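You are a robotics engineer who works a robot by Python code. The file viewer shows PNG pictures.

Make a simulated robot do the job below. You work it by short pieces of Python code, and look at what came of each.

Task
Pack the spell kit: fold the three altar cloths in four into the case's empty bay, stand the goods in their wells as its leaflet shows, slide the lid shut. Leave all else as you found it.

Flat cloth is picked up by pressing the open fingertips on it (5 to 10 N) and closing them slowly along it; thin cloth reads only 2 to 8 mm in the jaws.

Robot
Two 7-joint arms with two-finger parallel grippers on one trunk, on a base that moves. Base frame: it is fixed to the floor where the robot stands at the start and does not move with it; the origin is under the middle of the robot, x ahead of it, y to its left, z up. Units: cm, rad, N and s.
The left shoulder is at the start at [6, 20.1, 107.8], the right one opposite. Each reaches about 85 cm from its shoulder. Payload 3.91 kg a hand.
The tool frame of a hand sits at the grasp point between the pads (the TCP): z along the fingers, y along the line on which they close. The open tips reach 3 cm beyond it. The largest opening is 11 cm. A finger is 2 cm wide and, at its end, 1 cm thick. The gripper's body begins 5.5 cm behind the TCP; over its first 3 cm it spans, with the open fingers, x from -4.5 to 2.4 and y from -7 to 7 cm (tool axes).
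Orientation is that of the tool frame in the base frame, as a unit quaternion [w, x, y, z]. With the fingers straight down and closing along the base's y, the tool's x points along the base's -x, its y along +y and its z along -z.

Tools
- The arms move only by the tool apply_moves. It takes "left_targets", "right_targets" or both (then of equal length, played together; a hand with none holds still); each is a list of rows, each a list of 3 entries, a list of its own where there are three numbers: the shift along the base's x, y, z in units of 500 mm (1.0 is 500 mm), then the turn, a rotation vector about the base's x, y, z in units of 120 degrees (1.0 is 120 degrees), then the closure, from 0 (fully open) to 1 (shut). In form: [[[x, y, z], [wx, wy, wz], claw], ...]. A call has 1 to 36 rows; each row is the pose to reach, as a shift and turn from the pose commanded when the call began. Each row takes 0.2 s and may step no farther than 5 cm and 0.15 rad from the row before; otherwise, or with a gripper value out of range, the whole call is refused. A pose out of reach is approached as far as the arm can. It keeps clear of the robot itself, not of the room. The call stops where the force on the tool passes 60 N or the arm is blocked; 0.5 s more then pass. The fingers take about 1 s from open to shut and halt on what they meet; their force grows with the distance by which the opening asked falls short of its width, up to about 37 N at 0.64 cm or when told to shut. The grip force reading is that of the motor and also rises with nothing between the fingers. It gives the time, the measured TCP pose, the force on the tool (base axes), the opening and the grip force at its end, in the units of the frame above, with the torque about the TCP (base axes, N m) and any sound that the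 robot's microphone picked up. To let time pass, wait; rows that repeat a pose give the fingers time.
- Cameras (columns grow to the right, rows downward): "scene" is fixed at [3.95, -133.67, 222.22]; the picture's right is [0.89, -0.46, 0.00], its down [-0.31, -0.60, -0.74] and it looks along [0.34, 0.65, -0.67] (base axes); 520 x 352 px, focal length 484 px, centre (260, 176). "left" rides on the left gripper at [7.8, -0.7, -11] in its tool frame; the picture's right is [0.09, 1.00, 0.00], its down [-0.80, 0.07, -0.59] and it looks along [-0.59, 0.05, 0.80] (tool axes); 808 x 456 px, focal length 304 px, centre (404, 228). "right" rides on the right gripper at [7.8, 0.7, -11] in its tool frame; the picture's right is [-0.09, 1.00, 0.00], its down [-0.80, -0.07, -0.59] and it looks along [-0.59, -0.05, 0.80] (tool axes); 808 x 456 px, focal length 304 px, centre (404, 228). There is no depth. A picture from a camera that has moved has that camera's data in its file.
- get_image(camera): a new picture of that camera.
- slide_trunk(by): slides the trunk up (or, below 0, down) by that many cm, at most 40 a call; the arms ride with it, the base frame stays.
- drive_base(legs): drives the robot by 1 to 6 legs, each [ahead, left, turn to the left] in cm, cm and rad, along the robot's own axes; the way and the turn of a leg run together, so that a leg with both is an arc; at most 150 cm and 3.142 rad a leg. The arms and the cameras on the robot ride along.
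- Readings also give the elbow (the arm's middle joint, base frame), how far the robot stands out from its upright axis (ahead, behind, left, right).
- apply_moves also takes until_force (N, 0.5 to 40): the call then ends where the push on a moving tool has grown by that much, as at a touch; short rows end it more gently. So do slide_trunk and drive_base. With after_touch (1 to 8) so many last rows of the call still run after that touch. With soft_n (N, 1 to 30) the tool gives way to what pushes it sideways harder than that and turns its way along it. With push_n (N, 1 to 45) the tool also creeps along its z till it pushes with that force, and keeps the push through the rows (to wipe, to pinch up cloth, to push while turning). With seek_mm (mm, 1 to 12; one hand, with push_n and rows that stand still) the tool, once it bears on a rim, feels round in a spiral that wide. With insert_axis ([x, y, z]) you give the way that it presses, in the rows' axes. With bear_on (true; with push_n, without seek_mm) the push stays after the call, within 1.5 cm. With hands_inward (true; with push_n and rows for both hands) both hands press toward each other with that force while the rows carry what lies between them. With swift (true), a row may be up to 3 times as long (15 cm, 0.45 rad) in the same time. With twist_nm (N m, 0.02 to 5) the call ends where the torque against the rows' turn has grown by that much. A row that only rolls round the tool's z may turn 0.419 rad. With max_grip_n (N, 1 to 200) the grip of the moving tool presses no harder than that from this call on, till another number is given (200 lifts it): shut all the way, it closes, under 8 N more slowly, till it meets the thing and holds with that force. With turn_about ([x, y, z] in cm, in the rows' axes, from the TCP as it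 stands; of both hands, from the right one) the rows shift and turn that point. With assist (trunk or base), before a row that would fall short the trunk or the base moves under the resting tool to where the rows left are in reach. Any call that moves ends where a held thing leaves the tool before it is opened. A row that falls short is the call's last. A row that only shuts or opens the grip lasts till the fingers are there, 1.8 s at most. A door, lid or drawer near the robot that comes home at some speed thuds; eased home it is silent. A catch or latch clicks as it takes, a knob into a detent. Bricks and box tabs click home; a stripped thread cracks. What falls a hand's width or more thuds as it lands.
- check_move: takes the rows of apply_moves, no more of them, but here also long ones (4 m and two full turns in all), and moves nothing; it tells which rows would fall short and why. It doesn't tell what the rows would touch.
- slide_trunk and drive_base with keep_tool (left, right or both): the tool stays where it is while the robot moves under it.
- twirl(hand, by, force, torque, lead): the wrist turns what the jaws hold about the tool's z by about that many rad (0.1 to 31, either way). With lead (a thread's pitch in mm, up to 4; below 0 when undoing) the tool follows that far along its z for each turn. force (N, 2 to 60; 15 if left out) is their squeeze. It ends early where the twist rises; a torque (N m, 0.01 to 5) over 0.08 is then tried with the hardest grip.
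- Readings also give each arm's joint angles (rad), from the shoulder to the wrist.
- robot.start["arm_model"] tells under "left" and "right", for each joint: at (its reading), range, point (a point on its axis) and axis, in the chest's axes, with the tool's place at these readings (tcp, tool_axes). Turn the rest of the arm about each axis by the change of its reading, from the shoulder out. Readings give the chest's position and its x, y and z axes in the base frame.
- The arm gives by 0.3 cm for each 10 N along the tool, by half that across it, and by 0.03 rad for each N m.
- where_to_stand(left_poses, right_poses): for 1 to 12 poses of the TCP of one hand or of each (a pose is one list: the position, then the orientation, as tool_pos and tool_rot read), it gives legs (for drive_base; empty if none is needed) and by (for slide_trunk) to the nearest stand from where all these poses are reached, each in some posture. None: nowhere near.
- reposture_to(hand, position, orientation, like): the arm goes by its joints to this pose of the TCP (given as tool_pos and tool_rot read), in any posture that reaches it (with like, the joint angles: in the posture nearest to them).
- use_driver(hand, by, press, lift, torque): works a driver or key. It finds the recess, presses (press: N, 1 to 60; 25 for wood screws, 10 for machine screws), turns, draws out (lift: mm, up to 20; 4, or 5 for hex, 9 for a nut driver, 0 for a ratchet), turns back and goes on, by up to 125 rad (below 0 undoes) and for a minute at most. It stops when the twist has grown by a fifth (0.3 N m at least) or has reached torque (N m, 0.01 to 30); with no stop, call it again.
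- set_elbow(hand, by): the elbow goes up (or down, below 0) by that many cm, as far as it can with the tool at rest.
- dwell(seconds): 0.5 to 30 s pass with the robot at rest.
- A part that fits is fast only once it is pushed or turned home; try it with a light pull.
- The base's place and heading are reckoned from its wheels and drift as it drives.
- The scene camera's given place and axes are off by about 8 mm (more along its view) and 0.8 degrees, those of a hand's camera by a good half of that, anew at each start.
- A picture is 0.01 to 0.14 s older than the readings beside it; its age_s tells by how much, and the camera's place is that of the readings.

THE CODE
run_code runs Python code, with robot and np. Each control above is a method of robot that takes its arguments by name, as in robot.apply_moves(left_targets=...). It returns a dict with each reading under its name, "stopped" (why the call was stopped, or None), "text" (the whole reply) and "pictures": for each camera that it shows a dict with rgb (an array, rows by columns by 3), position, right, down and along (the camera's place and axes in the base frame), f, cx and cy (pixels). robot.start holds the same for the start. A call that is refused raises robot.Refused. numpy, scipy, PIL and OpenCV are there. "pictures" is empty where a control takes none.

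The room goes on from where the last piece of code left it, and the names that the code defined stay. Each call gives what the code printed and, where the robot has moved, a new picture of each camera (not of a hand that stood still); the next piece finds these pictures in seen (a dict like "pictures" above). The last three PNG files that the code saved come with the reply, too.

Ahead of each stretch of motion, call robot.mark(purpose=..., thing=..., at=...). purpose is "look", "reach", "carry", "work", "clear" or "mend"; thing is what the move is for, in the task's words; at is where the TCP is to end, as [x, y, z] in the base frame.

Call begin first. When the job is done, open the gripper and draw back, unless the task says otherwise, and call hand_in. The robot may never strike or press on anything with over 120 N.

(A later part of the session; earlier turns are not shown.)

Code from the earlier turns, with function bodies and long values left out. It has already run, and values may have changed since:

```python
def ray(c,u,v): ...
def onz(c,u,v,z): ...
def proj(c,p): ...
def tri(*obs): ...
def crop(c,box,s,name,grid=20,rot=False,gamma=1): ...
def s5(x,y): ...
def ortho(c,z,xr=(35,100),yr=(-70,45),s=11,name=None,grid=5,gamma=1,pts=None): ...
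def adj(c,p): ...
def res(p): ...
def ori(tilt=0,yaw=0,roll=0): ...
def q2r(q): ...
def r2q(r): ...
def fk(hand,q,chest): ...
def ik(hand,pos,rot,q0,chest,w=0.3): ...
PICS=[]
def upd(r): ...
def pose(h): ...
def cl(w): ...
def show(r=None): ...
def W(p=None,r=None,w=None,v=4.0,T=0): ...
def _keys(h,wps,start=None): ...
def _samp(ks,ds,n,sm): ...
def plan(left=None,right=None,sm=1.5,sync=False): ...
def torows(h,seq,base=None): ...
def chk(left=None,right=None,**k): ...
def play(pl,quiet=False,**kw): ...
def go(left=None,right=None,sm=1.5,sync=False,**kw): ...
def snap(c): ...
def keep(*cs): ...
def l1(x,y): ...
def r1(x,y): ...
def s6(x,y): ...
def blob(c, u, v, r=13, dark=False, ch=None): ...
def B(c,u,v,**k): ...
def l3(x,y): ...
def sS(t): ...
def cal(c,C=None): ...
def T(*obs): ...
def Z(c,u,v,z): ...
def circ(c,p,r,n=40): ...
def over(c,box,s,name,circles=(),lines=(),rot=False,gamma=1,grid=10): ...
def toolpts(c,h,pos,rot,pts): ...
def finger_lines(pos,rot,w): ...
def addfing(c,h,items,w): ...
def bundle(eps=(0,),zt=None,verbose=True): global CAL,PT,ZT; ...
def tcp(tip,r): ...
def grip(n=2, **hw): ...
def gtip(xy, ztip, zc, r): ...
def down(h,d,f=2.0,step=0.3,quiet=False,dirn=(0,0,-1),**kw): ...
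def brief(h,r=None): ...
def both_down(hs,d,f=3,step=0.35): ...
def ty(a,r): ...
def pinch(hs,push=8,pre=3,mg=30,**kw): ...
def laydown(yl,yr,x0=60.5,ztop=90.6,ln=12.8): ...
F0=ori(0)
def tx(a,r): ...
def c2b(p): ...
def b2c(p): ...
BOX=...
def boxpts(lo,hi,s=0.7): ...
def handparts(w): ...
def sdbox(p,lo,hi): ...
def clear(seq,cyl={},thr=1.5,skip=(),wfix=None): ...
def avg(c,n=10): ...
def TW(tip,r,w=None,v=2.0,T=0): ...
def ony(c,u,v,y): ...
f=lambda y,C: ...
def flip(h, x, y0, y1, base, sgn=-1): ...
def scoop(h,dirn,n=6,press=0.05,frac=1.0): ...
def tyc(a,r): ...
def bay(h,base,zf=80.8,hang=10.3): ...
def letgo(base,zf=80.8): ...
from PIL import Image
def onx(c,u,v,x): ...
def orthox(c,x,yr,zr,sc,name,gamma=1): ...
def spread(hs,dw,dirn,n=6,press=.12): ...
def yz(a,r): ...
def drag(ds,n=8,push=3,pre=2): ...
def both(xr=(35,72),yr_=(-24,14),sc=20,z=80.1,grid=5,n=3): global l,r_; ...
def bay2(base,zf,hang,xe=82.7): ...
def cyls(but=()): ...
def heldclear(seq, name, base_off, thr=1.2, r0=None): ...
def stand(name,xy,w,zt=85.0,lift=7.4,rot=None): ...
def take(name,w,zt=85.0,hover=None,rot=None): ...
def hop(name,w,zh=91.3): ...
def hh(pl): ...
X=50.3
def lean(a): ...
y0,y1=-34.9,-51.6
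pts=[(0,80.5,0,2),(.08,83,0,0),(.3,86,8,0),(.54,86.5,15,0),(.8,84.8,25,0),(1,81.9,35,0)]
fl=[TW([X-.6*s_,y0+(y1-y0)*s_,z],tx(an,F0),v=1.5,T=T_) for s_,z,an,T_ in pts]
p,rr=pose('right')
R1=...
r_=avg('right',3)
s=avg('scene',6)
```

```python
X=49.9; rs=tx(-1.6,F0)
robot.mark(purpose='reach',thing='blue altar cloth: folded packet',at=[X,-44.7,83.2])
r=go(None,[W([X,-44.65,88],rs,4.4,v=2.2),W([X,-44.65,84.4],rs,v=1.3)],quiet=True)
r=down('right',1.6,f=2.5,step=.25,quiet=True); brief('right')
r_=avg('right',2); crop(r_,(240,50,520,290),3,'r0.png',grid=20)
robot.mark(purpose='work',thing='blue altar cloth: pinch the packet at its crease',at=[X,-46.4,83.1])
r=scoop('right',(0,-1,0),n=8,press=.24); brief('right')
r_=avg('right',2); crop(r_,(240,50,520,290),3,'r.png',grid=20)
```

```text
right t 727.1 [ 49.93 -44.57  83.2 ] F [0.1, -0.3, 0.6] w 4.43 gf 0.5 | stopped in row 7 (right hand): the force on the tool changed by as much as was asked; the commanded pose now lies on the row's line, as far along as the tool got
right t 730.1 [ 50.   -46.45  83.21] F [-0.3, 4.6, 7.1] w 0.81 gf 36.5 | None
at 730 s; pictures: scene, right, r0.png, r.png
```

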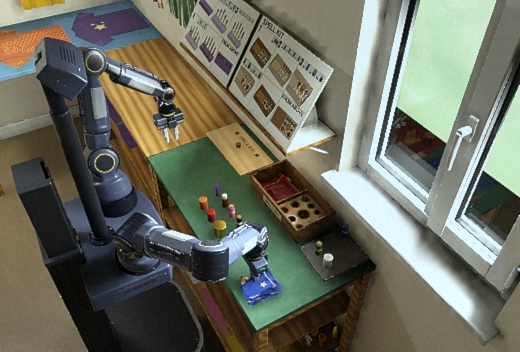

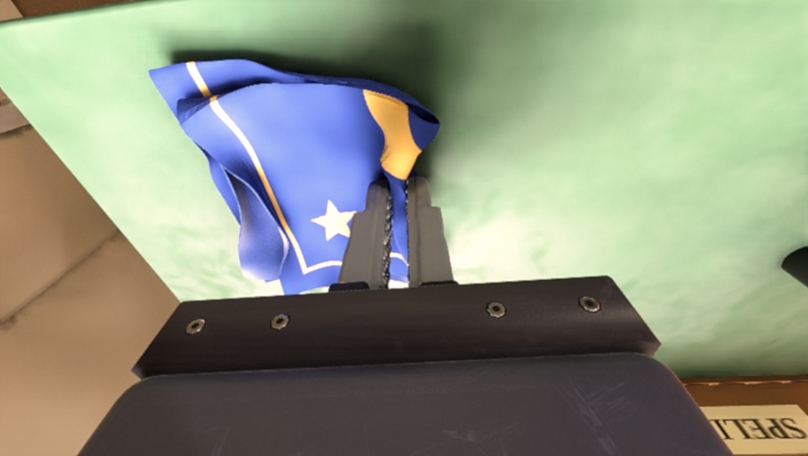

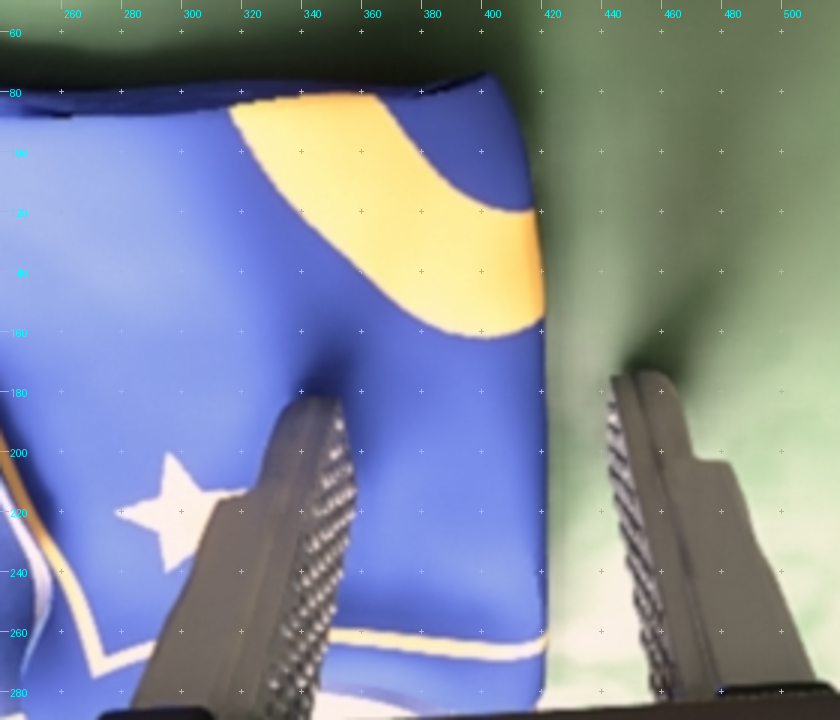

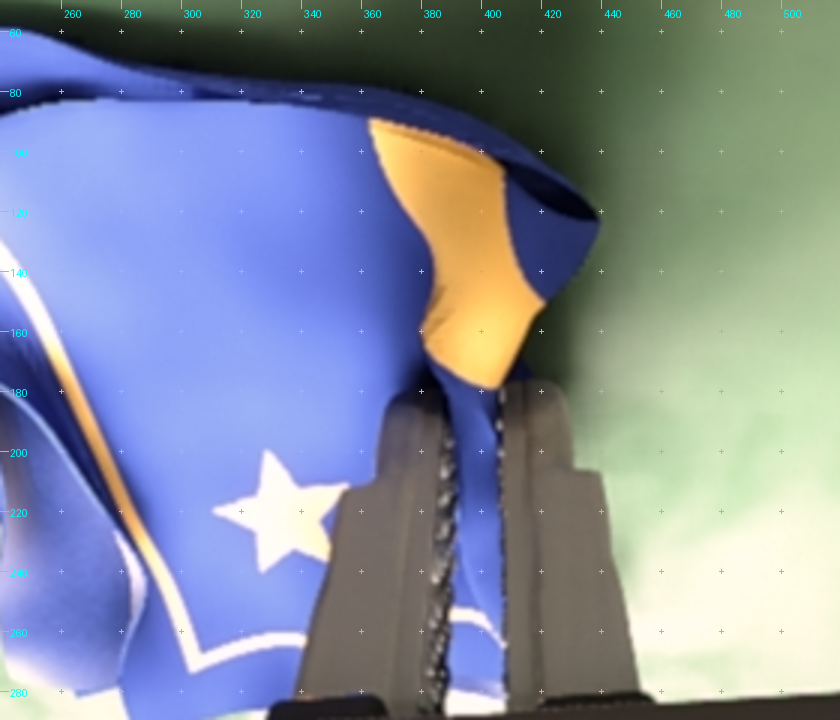

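```python
import inspect
print(pose('right'), pose('left'))
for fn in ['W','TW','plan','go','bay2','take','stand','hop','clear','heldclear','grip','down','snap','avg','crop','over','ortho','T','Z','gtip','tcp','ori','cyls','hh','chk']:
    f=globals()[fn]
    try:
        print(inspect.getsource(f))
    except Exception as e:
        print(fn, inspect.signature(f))
print(BOX)
```

```text
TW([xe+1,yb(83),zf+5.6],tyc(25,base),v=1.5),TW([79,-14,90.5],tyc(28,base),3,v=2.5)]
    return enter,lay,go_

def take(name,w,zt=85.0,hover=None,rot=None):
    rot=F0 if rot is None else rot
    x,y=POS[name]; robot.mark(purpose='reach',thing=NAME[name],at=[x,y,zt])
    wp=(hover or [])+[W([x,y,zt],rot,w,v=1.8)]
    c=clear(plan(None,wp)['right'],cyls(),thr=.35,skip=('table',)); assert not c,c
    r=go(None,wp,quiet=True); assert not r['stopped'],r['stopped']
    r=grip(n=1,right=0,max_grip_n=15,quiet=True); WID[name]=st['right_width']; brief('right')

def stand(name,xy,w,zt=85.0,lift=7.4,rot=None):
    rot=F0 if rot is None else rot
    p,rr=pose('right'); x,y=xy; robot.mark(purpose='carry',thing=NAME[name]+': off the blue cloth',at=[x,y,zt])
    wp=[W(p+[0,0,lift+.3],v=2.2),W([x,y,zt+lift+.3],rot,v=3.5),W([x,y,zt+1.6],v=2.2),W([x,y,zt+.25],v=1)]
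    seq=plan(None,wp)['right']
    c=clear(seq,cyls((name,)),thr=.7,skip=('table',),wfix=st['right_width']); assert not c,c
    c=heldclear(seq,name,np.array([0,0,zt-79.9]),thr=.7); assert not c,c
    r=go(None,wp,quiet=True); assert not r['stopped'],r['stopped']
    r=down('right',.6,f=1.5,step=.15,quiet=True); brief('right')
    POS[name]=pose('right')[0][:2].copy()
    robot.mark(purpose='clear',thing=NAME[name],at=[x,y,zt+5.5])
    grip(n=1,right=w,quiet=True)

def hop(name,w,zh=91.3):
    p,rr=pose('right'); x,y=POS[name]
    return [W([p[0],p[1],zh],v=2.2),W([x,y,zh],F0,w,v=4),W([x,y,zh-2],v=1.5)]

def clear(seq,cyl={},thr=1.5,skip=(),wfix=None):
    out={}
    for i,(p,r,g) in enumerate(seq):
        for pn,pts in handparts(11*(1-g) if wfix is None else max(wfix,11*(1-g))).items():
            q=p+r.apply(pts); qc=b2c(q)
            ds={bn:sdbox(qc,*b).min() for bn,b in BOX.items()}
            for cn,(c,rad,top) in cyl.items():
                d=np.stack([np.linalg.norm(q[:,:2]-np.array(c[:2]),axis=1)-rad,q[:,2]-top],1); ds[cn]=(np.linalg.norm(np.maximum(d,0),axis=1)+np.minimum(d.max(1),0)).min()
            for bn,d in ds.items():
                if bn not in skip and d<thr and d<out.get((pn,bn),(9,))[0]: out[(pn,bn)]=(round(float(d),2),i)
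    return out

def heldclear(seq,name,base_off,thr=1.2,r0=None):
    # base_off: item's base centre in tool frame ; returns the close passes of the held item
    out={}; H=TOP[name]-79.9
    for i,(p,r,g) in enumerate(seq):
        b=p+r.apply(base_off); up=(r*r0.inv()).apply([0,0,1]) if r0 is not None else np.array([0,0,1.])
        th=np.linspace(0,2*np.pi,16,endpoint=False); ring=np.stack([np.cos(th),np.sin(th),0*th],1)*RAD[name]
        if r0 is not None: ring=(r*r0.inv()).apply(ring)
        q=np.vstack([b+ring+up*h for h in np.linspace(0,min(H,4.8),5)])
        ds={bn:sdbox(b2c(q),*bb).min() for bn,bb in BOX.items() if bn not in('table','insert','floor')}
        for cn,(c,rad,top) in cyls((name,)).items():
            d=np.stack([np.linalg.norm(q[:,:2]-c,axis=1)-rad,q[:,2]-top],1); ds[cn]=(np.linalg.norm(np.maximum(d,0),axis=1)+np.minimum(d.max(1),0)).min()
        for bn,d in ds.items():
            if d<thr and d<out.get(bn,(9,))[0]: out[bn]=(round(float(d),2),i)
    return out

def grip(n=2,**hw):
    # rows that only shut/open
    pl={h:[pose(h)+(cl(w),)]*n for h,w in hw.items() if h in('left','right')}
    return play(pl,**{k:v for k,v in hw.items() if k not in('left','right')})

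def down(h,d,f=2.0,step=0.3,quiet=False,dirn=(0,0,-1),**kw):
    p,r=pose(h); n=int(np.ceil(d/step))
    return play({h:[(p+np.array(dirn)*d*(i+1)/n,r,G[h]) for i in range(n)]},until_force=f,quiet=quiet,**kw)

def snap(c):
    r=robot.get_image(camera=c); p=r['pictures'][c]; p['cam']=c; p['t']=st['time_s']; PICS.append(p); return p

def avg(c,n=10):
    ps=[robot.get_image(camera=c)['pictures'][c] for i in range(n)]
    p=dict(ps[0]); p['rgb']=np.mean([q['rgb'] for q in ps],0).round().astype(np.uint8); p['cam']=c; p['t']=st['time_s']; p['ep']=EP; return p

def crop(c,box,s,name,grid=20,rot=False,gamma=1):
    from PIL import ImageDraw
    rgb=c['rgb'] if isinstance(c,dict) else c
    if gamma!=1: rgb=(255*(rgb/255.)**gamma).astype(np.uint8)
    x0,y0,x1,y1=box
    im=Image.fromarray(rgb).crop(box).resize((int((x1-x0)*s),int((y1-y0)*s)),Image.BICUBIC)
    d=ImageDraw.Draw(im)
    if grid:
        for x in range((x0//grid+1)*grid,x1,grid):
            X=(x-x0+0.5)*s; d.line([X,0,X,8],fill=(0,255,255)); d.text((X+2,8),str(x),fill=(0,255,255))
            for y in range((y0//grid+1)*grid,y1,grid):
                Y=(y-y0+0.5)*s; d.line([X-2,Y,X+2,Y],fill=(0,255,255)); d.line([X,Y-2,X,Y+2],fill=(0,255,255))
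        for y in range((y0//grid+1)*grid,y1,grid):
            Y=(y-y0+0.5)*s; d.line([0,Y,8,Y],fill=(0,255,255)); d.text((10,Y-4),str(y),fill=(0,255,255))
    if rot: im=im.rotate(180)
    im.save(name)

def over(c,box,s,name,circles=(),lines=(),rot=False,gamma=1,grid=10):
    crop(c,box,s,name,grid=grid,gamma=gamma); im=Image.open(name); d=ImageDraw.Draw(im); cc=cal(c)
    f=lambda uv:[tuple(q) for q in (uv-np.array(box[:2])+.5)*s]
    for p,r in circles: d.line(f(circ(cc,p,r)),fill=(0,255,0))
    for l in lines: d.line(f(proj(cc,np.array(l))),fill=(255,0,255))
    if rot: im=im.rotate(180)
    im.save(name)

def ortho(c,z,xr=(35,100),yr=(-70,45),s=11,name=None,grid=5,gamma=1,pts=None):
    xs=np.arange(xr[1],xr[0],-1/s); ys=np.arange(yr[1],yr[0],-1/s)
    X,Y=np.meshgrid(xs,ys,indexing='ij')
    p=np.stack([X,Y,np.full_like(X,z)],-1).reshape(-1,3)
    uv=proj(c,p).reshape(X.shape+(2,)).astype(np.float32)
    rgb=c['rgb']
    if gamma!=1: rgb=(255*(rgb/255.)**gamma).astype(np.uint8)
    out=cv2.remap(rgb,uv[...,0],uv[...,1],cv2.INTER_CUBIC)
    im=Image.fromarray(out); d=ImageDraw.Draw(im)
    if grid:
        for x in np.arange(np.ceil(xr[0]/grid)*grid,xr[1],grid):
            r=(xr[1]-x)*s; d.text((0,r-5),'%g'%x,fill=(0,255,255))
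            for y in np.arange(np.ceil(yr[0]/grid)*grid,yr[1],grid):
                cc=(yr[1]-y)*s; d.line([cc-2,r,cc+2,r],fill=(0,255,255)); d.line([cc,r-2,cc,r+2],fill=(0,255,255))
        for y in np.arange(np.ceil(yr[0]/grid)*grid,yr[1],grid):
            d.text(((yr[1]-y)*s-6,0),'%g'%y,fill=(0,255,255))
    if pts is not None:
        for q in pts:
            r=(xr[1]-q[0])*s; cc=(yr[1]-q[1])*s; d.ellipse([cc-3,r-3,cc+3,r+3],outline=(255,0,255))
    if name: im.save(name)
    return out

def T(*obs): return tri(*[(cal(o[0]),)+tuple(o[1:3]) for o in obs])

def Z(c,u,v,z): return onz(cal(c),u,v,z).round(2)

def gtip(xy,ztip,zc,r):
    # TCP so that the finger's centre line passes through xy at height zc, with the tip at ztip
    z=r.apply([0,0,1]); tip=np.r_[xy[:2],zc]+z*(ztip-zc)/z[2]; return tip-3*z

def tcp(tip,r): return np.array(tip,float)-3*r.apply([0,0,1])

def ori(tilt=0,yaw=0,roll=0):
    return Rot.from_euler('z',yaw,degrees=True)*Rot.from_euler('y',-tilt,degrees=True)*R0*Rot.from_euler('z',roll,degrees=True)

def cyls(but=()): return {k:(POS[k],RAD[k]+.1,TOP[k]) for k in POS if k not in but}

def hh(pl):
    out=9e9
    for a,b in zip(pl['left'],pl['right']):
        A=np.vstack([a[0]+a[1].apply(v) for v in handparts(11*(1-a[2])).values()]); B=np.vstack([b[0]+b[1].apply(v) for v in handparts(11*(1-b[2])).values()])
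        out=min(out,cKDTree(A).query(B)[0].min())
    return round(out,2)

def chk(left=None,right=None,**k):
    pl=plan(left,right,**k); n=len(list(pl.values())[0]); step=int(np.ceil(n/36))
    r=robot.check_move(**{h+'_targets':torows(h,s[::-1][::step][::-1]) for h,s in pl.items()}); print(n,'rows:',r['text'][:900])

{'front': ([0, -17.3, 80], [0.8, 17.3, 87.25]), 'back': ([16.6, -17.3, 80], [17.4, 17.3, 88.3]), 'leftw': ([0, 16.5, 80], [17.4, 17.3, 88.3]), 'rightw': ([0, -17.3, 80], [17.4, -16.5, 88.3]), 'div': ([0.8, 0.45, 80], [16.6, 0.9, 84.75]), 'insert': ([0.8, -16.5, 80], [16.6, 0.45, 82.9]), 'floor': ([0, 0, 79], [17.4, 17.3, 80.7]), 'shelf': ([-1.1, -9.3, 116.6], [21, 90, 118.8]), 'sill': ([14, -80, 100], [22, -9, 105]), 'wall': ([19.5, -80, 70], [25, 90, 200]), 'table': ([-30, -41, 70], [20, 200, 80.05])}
at 730 s; pictures: none, as the robot has not moved
```

```python
print(pose('right'), pose('left'))
c=avg('right',4); Image.fromarray(c['rgb']).save('r.png')
c2=avg('scene',4); crop(c2,(180,60,460,260),4,'s.png',grid=0)
c3=avg('left',4); Image.fromarray(c3['rgb']).save('l.png')
```

```text
(array([ 50.  , -46.45,  83.21]), Rotation.from_matrix(array([[-0.99998   , -0.00602676, -0.00191561],
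                            [-0.00597077,  0.99959008, -0.02800023],
                            [ 0.00208357, -0.02798823, -0.99960608]]))) (array([47.03, 19.93, 98.92]), Rotation.from_matrix(array([[-2.82884300e-03,  9.99991998e-01,  2.82884300e-03],
                            [ 9.99995999e-01,  2.82884300e-03,  4.00119236e-06],
                            [-4.00119236e-06,  2.82884300e-03, -9.99995999e-01]])))
at 730 s; pictures: r.png, s.png, l.png
```

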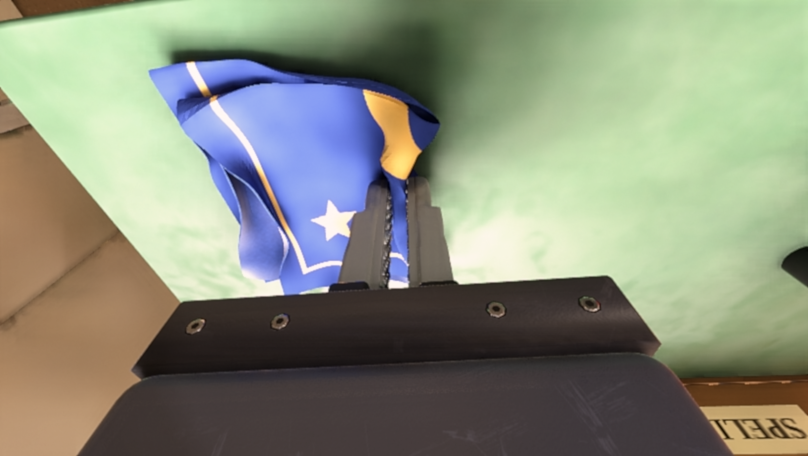

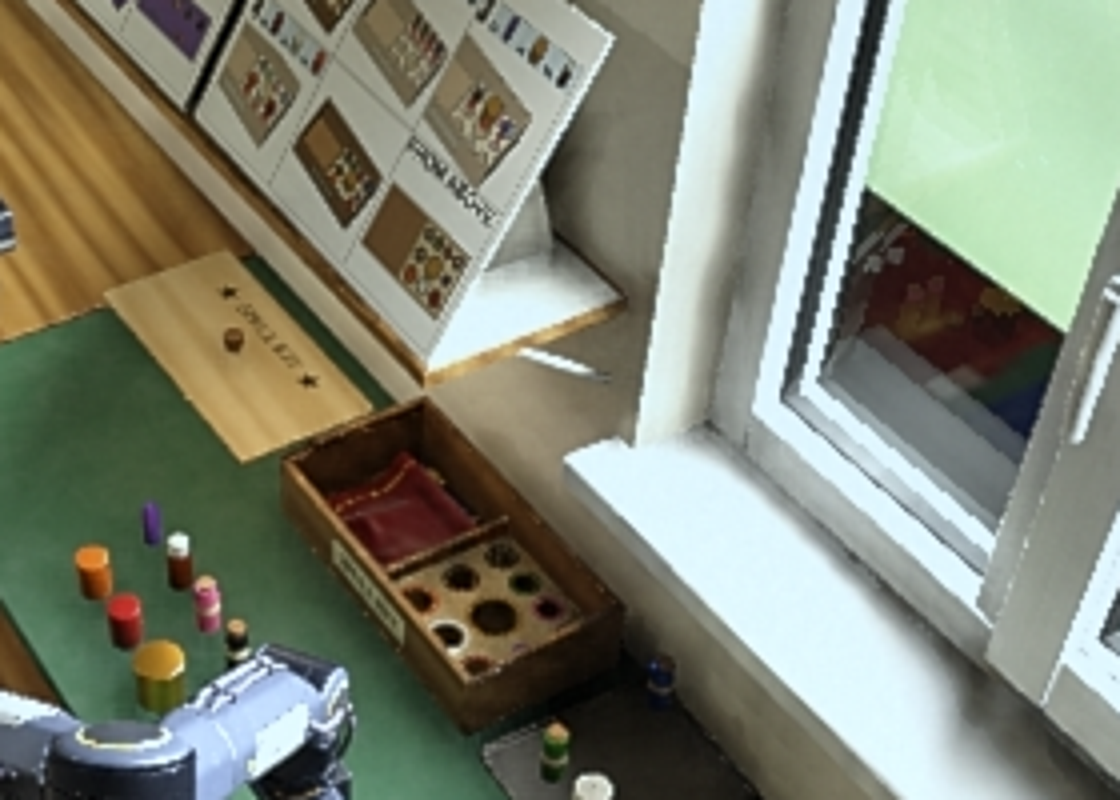

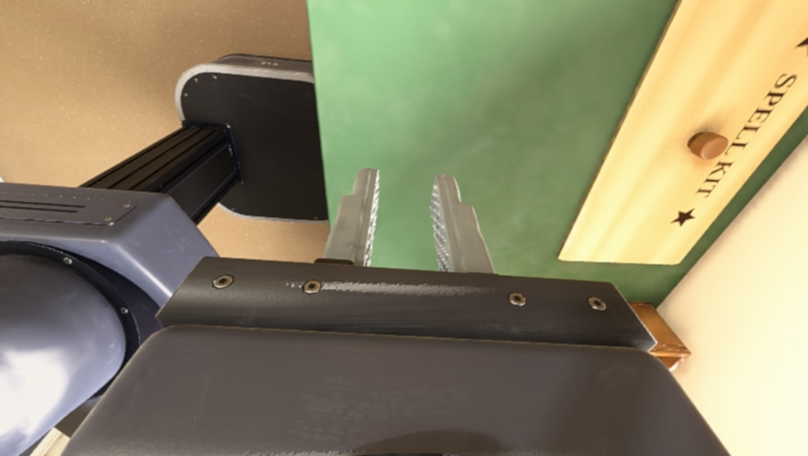

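```python
p,_=pose('right'); X=49.9
robot.mark(purpose='carry',thing='blue altar cloth',at=list(tcp([X,-49.7,88.5],F0)))
r=go(None,[W(p+[0,0,.5],T=1.5),TW([X,-47.2,84],F0,v=1.5),TW([X,-49.7,88.5],F0,v=1.6)])
c=avg('right',4); crop(c,(150,0,620,330),2.4,'r.png',grid=0)
```

```text
t 732.2 stopped: None
  left [47.04 19.86 98.95] z [ 0.  0. -1.] y [1. 0. 0.] F [0.1, 0.0, -0.4] w 2.85 gf 0.1 q [ 0.    0.17 -0.28  2.03 -0.38  0.88 -1.61] elb [22.7, 18.8, 139.3]
  right [ 49.83 -49.98  91.22] z [-0.  0. -1.] y [ 0.01  1.   -0.  ] F [0.0, 0.2, -0.3] w 0.78 gf 35.6 q [ 1.24  0.68  1.1   1.93 -1.11  1.1   0.4 ] elb [24.0, -60.7, 125.8]
  > right joints allow a turn about the tool's z of: [2.793, -3.491]
  > robot x, y, heading: [11.27, -13.13, 0.006]
  > chest position: [11.17, -12.81, 107.95]
  > stops so far: 1
at 732 s; pictures: scene, right, r.png
```

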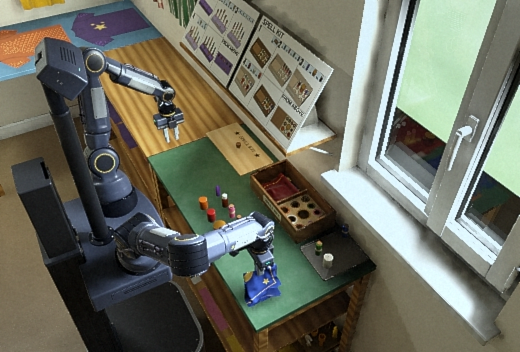

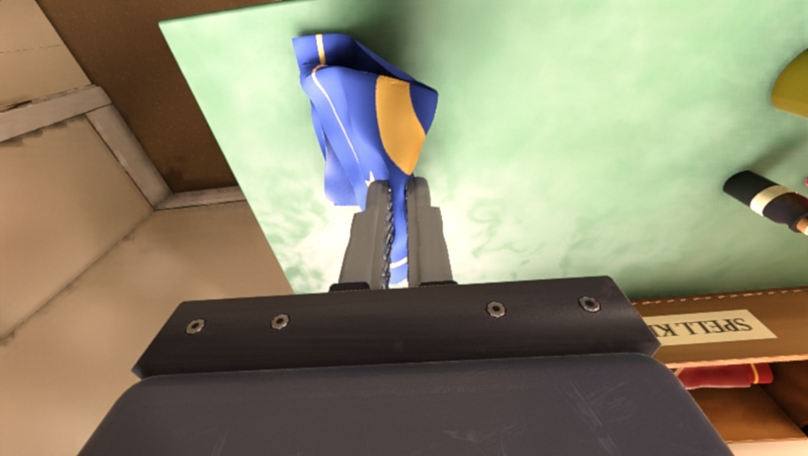

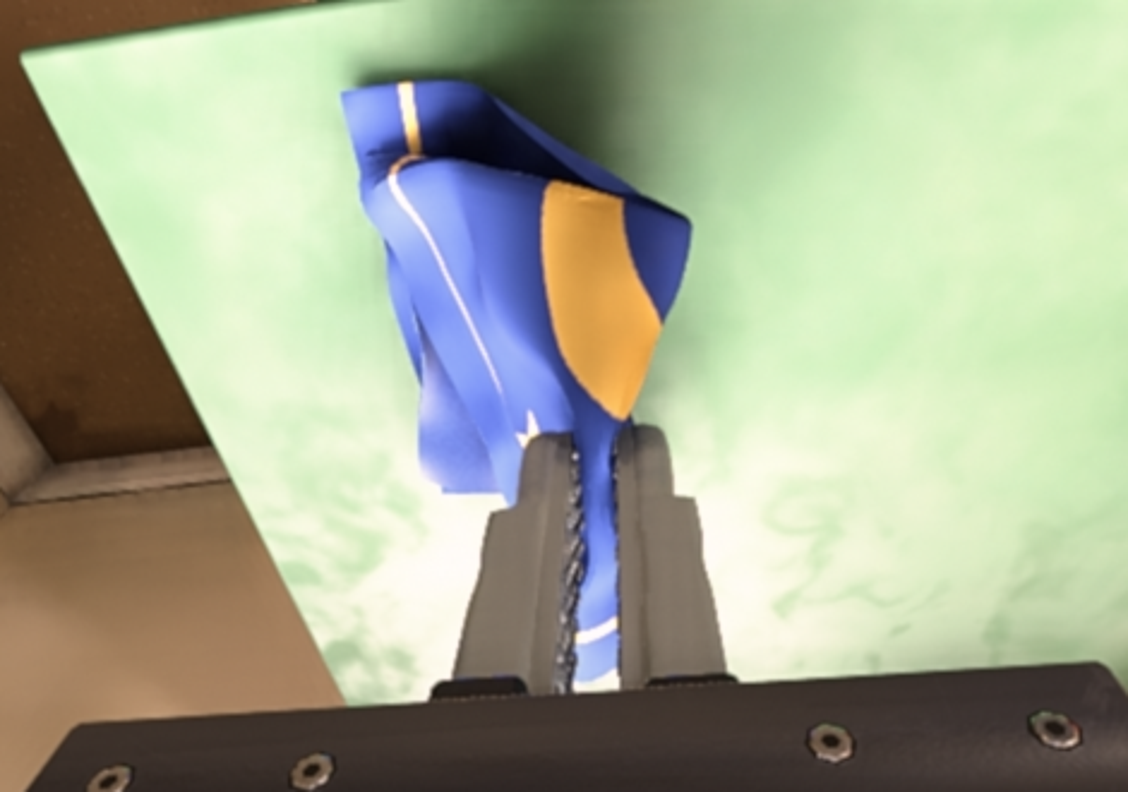

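```python
c2=avg('scene',12); crop(c2,(225,240,305,320),11,'s.png',grid=0,gamma=.7)
```

```text
at 732 s; pictures: s.png
```

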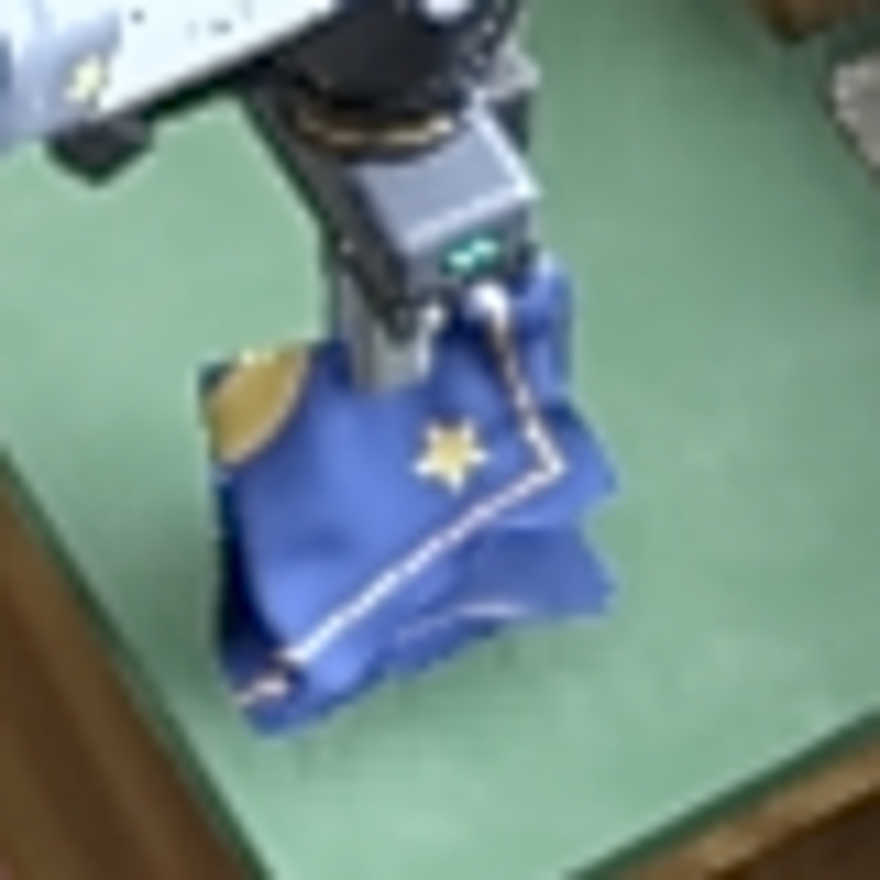

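```python
robot.mark(purpose='carry',thing='blue altar cloth',at=list(tcp([X+.3,-52,93],F0)))
r=go(None,[TW([X+.3,-52,93],F0,v=1.6)])
c=avg('right',4); crop(c,(150,0,620,330),2.4,'r.png',grid=0)
c2=avg('scene',12); crop(c2,(225,230,305,310),11,'s.png',grid=0,gamma=.7)
```

```text
t 733.7 stopped: None
  left [47.05 19.86 98.94] z [ 0.  0. -1.] y [1. 0. 0.] F [0.2, -0.2, -0.2] w 2.85 gf 0.1 q [ 0.    0.17 -0.28  2.03 -0.38  0.88 -1.61] elb [22.7, 18.8, 139.2]
  right [ 50.21 -52.01  96.01] z [-0.  0. -1.] y [-0.  1.  0.] F [-0.1, -0.1, -0.1] w 0.78 gf 35.3 q [ 1.3   0.6   1.2   1.85 -0.99  1.2   0.26] elb [22.0, -59.7, 128.0]
  > right joints allow a turn about the tool's z of: [2.967, -3.491]
  > robot x, y, heading: [11.27, -13.14, 0.006]
  > chest position: [11.17, -12.81, 107.91]
  > stops so far: 1
at 734 s; pictures: scene, right, r.png, s.png
```

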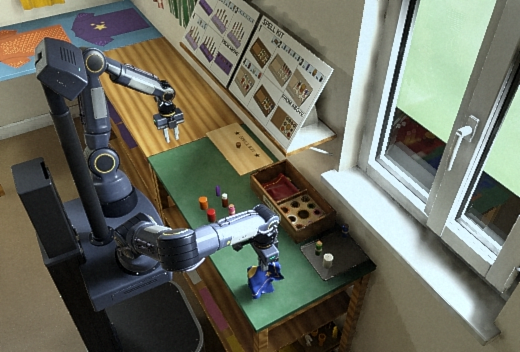

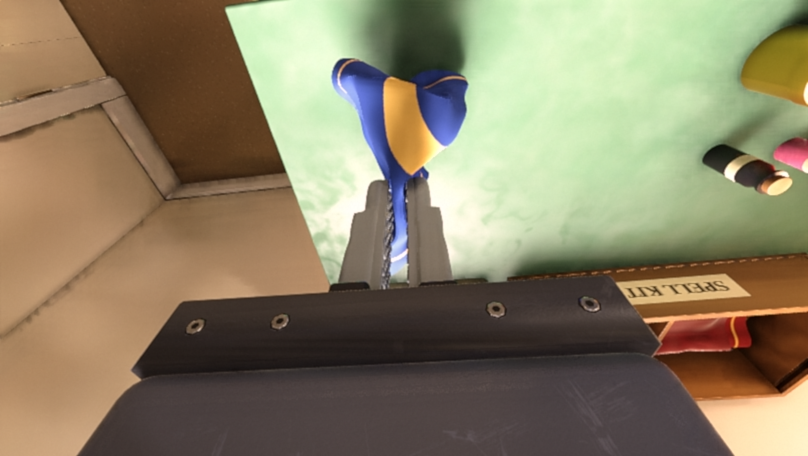

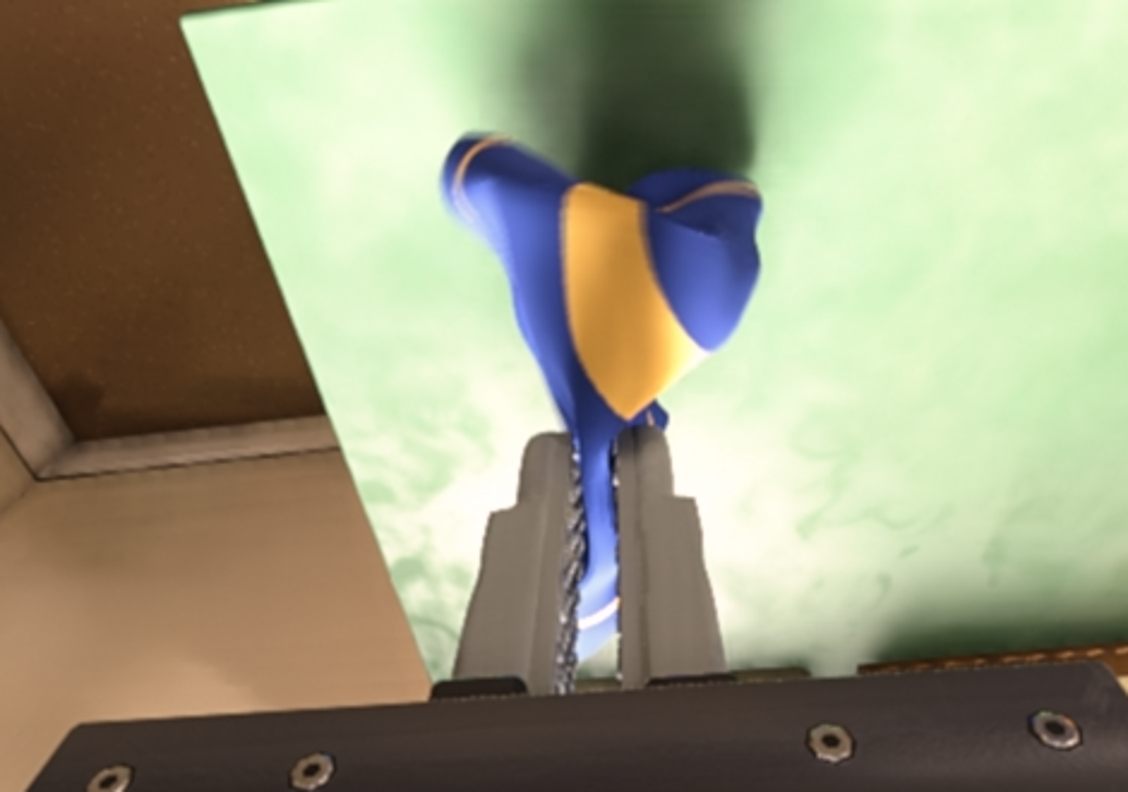

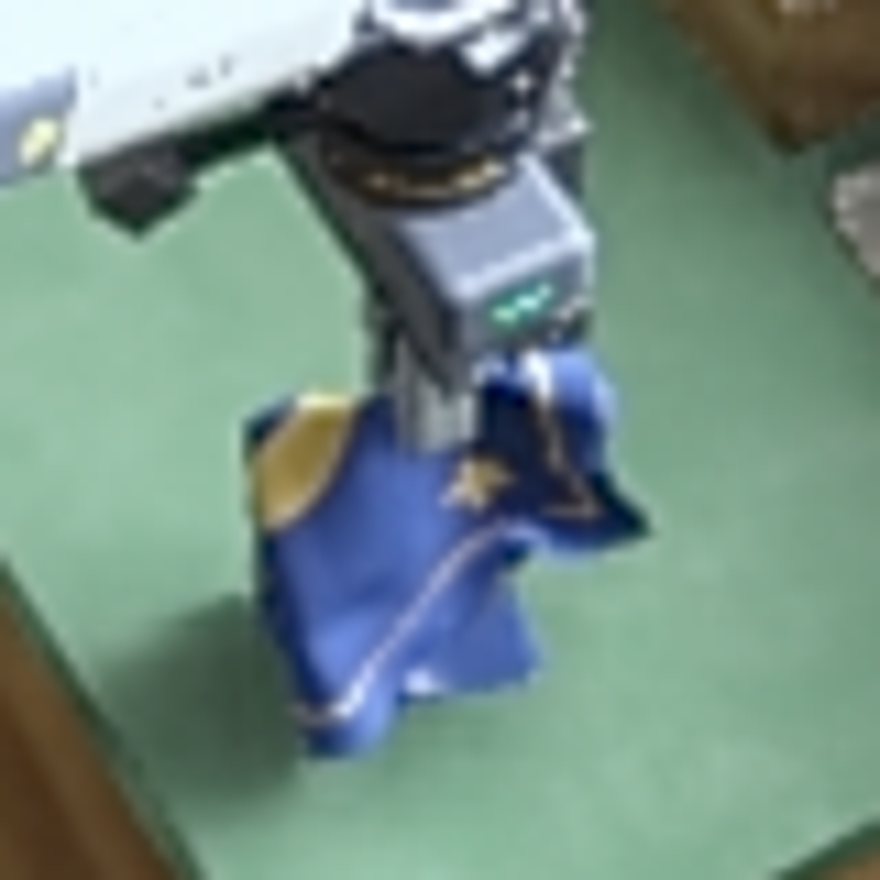

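```python
c=avg('right',4); crop(c,(250,20,550,300),3.4,'r.png',grid=20,gamma=.7)
c2=avg('scene',12); crop(c2,(235,245,300,310),14,'s.png',grid=5,gamma=.7)
cs=cal(c2)
def ony(c,u,v,y):
    d=np.array(c['right'])*(u-c['cx'])/c['f']+np.array(c['down'])*(v-c['cy'])/c['f']+np.array(c['along']); p=np.array(c['position']); return p+d*(y-p[1])/d[1]
for uv in [(273.6,291.4),(253,298),(283.5,278),(247.5,268.5),(273,262),(265,271)]:
    print(uv,[ony(cs,*uv,y).round(1) for y in(-55,-52,-49)])
```

```text
(273.6, 291.4) [array([ 52.8, -55. ,  81. ]), array([ 54.7, -52. ,  75.6]), array([ 56.6, -49. ,  70.2])]
(253, 298) [array([ 44.9, -55. ,  82.9]), array([ 46.5, -52. ,  77.6]), array([ 48.1, -49. ,  72.2])]
(283.5, 278) [array([ 56.5, -55. ,  86.3]), array([ 58.5, -52. ,  81.1]), array([ 60.5, -49. ,  75.9])]
(247.5, 268.5) [array([ 43.1, -55. , 100.6]), array([ 44.6, -52. ,  95.9]), array([ 46.1, -49. ,  91.2])]
(273, 262) [array([ 52.1, -55. ,  98. ]), array([ 54. , -52. ,  93.3]), array([ 55.8, -49. ,  88.5])]
(265, 271) [array([ 49.3, -55. ,  95.1]), array([ 51. , -52. ,  90.3]), array([ 52.8, -49. ,  85.4])]
at 734 s; pictures: r.png, s.png
```

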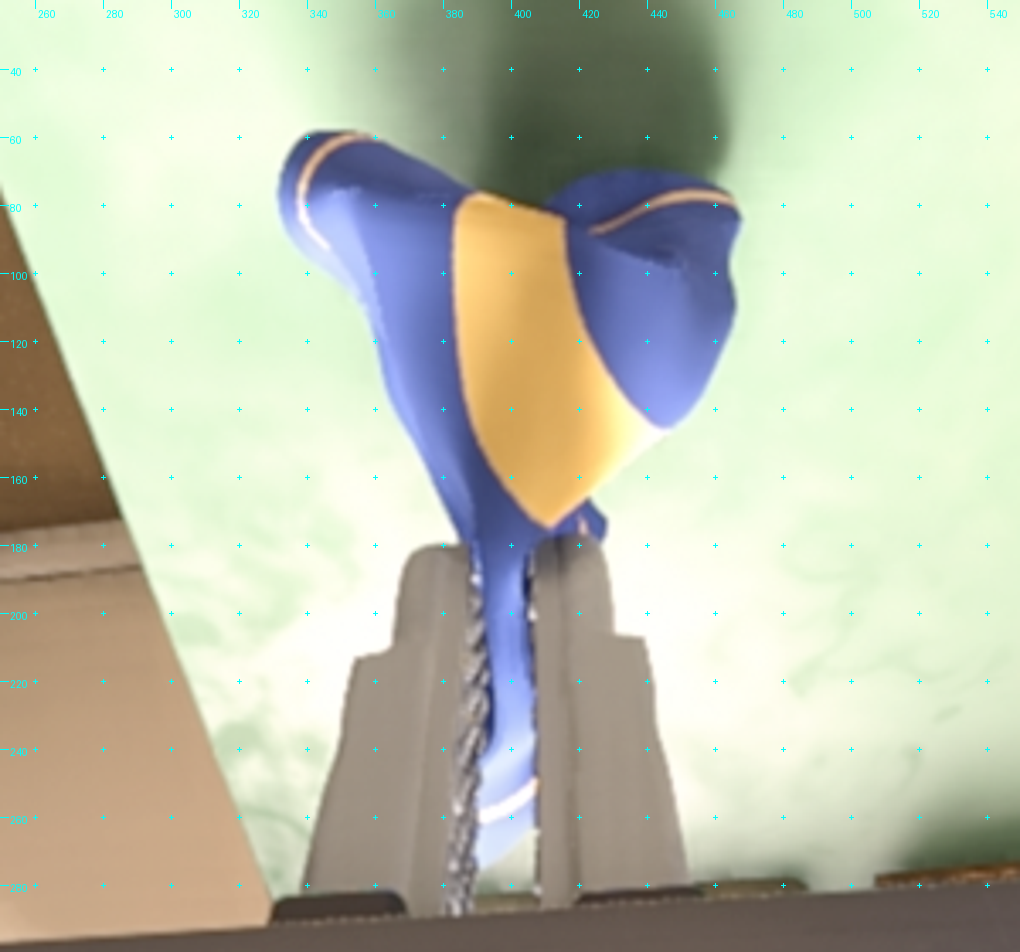

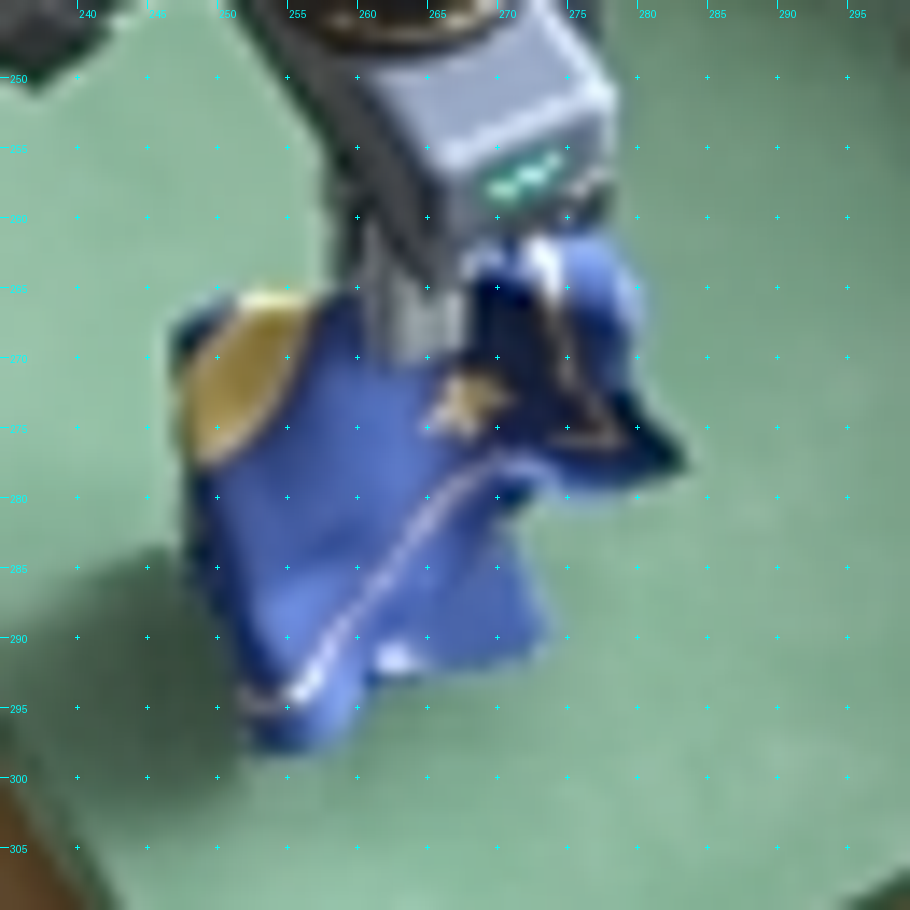

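```python
cr=cal(c); tip=pose('right')[0]+[0,0,-3]
for uv in [(273.6,291.4),(254,298),(283.5,278),(262.5,291.8)]:
    print(uv)
    for y in np.arange(-58,-51,1.):
        q=ony(cs,*uv,y); print('  ',q.round(1),proj(cr,q[None]).round(0),round(np.linalg.norm(q-tip),1))
print('tip',proj(cs,np.array([tip+[0,-.9,0]])))
print(len(PICS)); print([(i,p['cam'],round(p['t'])) for i,p in enumerate(PICS)][-60:])
```

```text
(273.6, 291.4)
   [ 51.  -58.   86.5] [[318. 165.]] 8.9
   [ 51.6 -57.   84.7] [[338. 161.]] 9.8
   [ 52.2 -56.   82.8] [[355. 158.]] 11.1
   [ 52.8 -55.   81. ] [[370. 155.]] 12.6
   [ 53.5 -54.   79.2] [[383. 153.]] 14.3
   [ 54.1 -53.   77.4] [[394. 151.]] 16.1
   [ 54.7 -52.   75.6] [[405. 149.]] 18.0
(254, 298)
   [ 43.7 -58.   88. ] [[278.  52.]] 10.1
   [ 44.3 -57.   86.2] [[307.  57.]] 10.3
   [ 44.8 -56.   84.4] [[332.  61.]] 10.9
   [ 45.3 -55.   82.7] [[352.  64.]] 11.8
   [ 45.8 -54.   80.9] [[369.  67.]] 13.1
   [ 46.4 -53.   79.1] [[384.  69.]] 14.5
   [ 46.9 -52.   77.3] [[398.  71.]] 16.1
(283.5, 278)
   [ 54.5 -58.   91.6] [[314. 248.]] 7.5
   [ 55.2 -57.   89.8] [[336. 238.]] 7.7
   [ 55.8 -56.   88.1] [[355. 230.]] 8.5
   [ 56.5 -55.   86.3] [[371. 223.]] 9.7
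   [ 57.2 -54.   84.6] [[385. 217.]] 11.1
   [ 57.9 -53.   82.8] [[397. 211.]] 12.8
   [ 58.5 -52.   81.1] [[408. 207.]] 14.5
(262.5, 291.8)
   [ 46.8 -58.   89.3] [[289. 118.]] 7.8
   [ 47.4 -57.   87.5] [[316. 117.]] 7.9
   [ 47.9 -56.   85.7] [[339. 116.]] 8.6
   [ 48.5 -55.   84. ] [[358. 116.]] 9.7
   [ 49.1 -54.   82.2] [[374. 115.]] 11.1
   [ 49.7 -53.   80.4] [[388. 115.]] 12.6
   [ 50.2 -52.   78.6] [[401. 115.]] 14.4
tip [[264.2079867  269.05737906]]
79
[(19, 'left', 64), (20, 'right', 64), (21, 'scene', 64), (22, 'scene', 72), (23, 'left', 72), (24, 'left', 73), (25, 'left', 77), (26, 'left', 81), (27, 'right', 81), (28, 'left', 84), (29, 'right', 84), (30, 'scene', 87), (31, 'left', 90), (32, 'right', 90), (33, 'left', 93), (34, 'right', 93), (35, 'left', 100), (36, 'scene', 104), (37, 'left', 106), (38, 'left', 109), (39, 'right', 109), (40, 'left', 115), (41, 'scene', 118), (42, 'scene', 122), (43, 'left', 134), (44, 'right', 170), (45, 'left', 192), (46, 'right', 192), (47, 'left', 204), (48, 'right', 204), (49, 'left', 229), (50, 'left', 237), (51, 'left', 265), (52, 'right', 265), (53, 'left', 280), (54, 'left', 285), (55, 'left', 294), (56, 'left', 297), (57, 'left', 304), (58, 'left', 305), (59, 'left', 307), (60, 'left', 319), (61, 'right', 328), (62, 'right', 330), (63, 'scene', 333), (64, 'left', 333), (65, 'right', 333), (66, 'left', 353), (67, 'right', 353), (68, 'left', 356), (69, 'right', 356), (70, 'right', 362), (71, 'right', 364), (72, 'right', 374), (73, 'right', 377), (74, 'right', 382), (75, 'right', 384), (76, 'left', 384), (77, 'right', 393), (78, 'left', 393)]
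at 734 s; pictures: none, as the robot has not moved
```

```python
robot.mark(purpose='carry',thing='blue altar cloth',at=list(tcp([X+.8,-51.8,95.5],F0)))
r=go(None,[TW([X+.8,-51.8,95.5],F0,v=1.4)],quiet=True); brief('right')
c=avg('right',4); crop(c,(250,20,550,300),3.4,'r.png',grid=20,gamma=.7)
c2=avg('scene',12); crop(c2,(235,240,300,305),14,'s.png',grid=5,gamma=.7)
```

```text
right t 735.5 [ 50.75 -51.78  98.43] F [-0.1, 0.2, -0.3] w 0.78 gf 35.4 | None
at 736 s; pictures: scene, right, r.png, s.png
```

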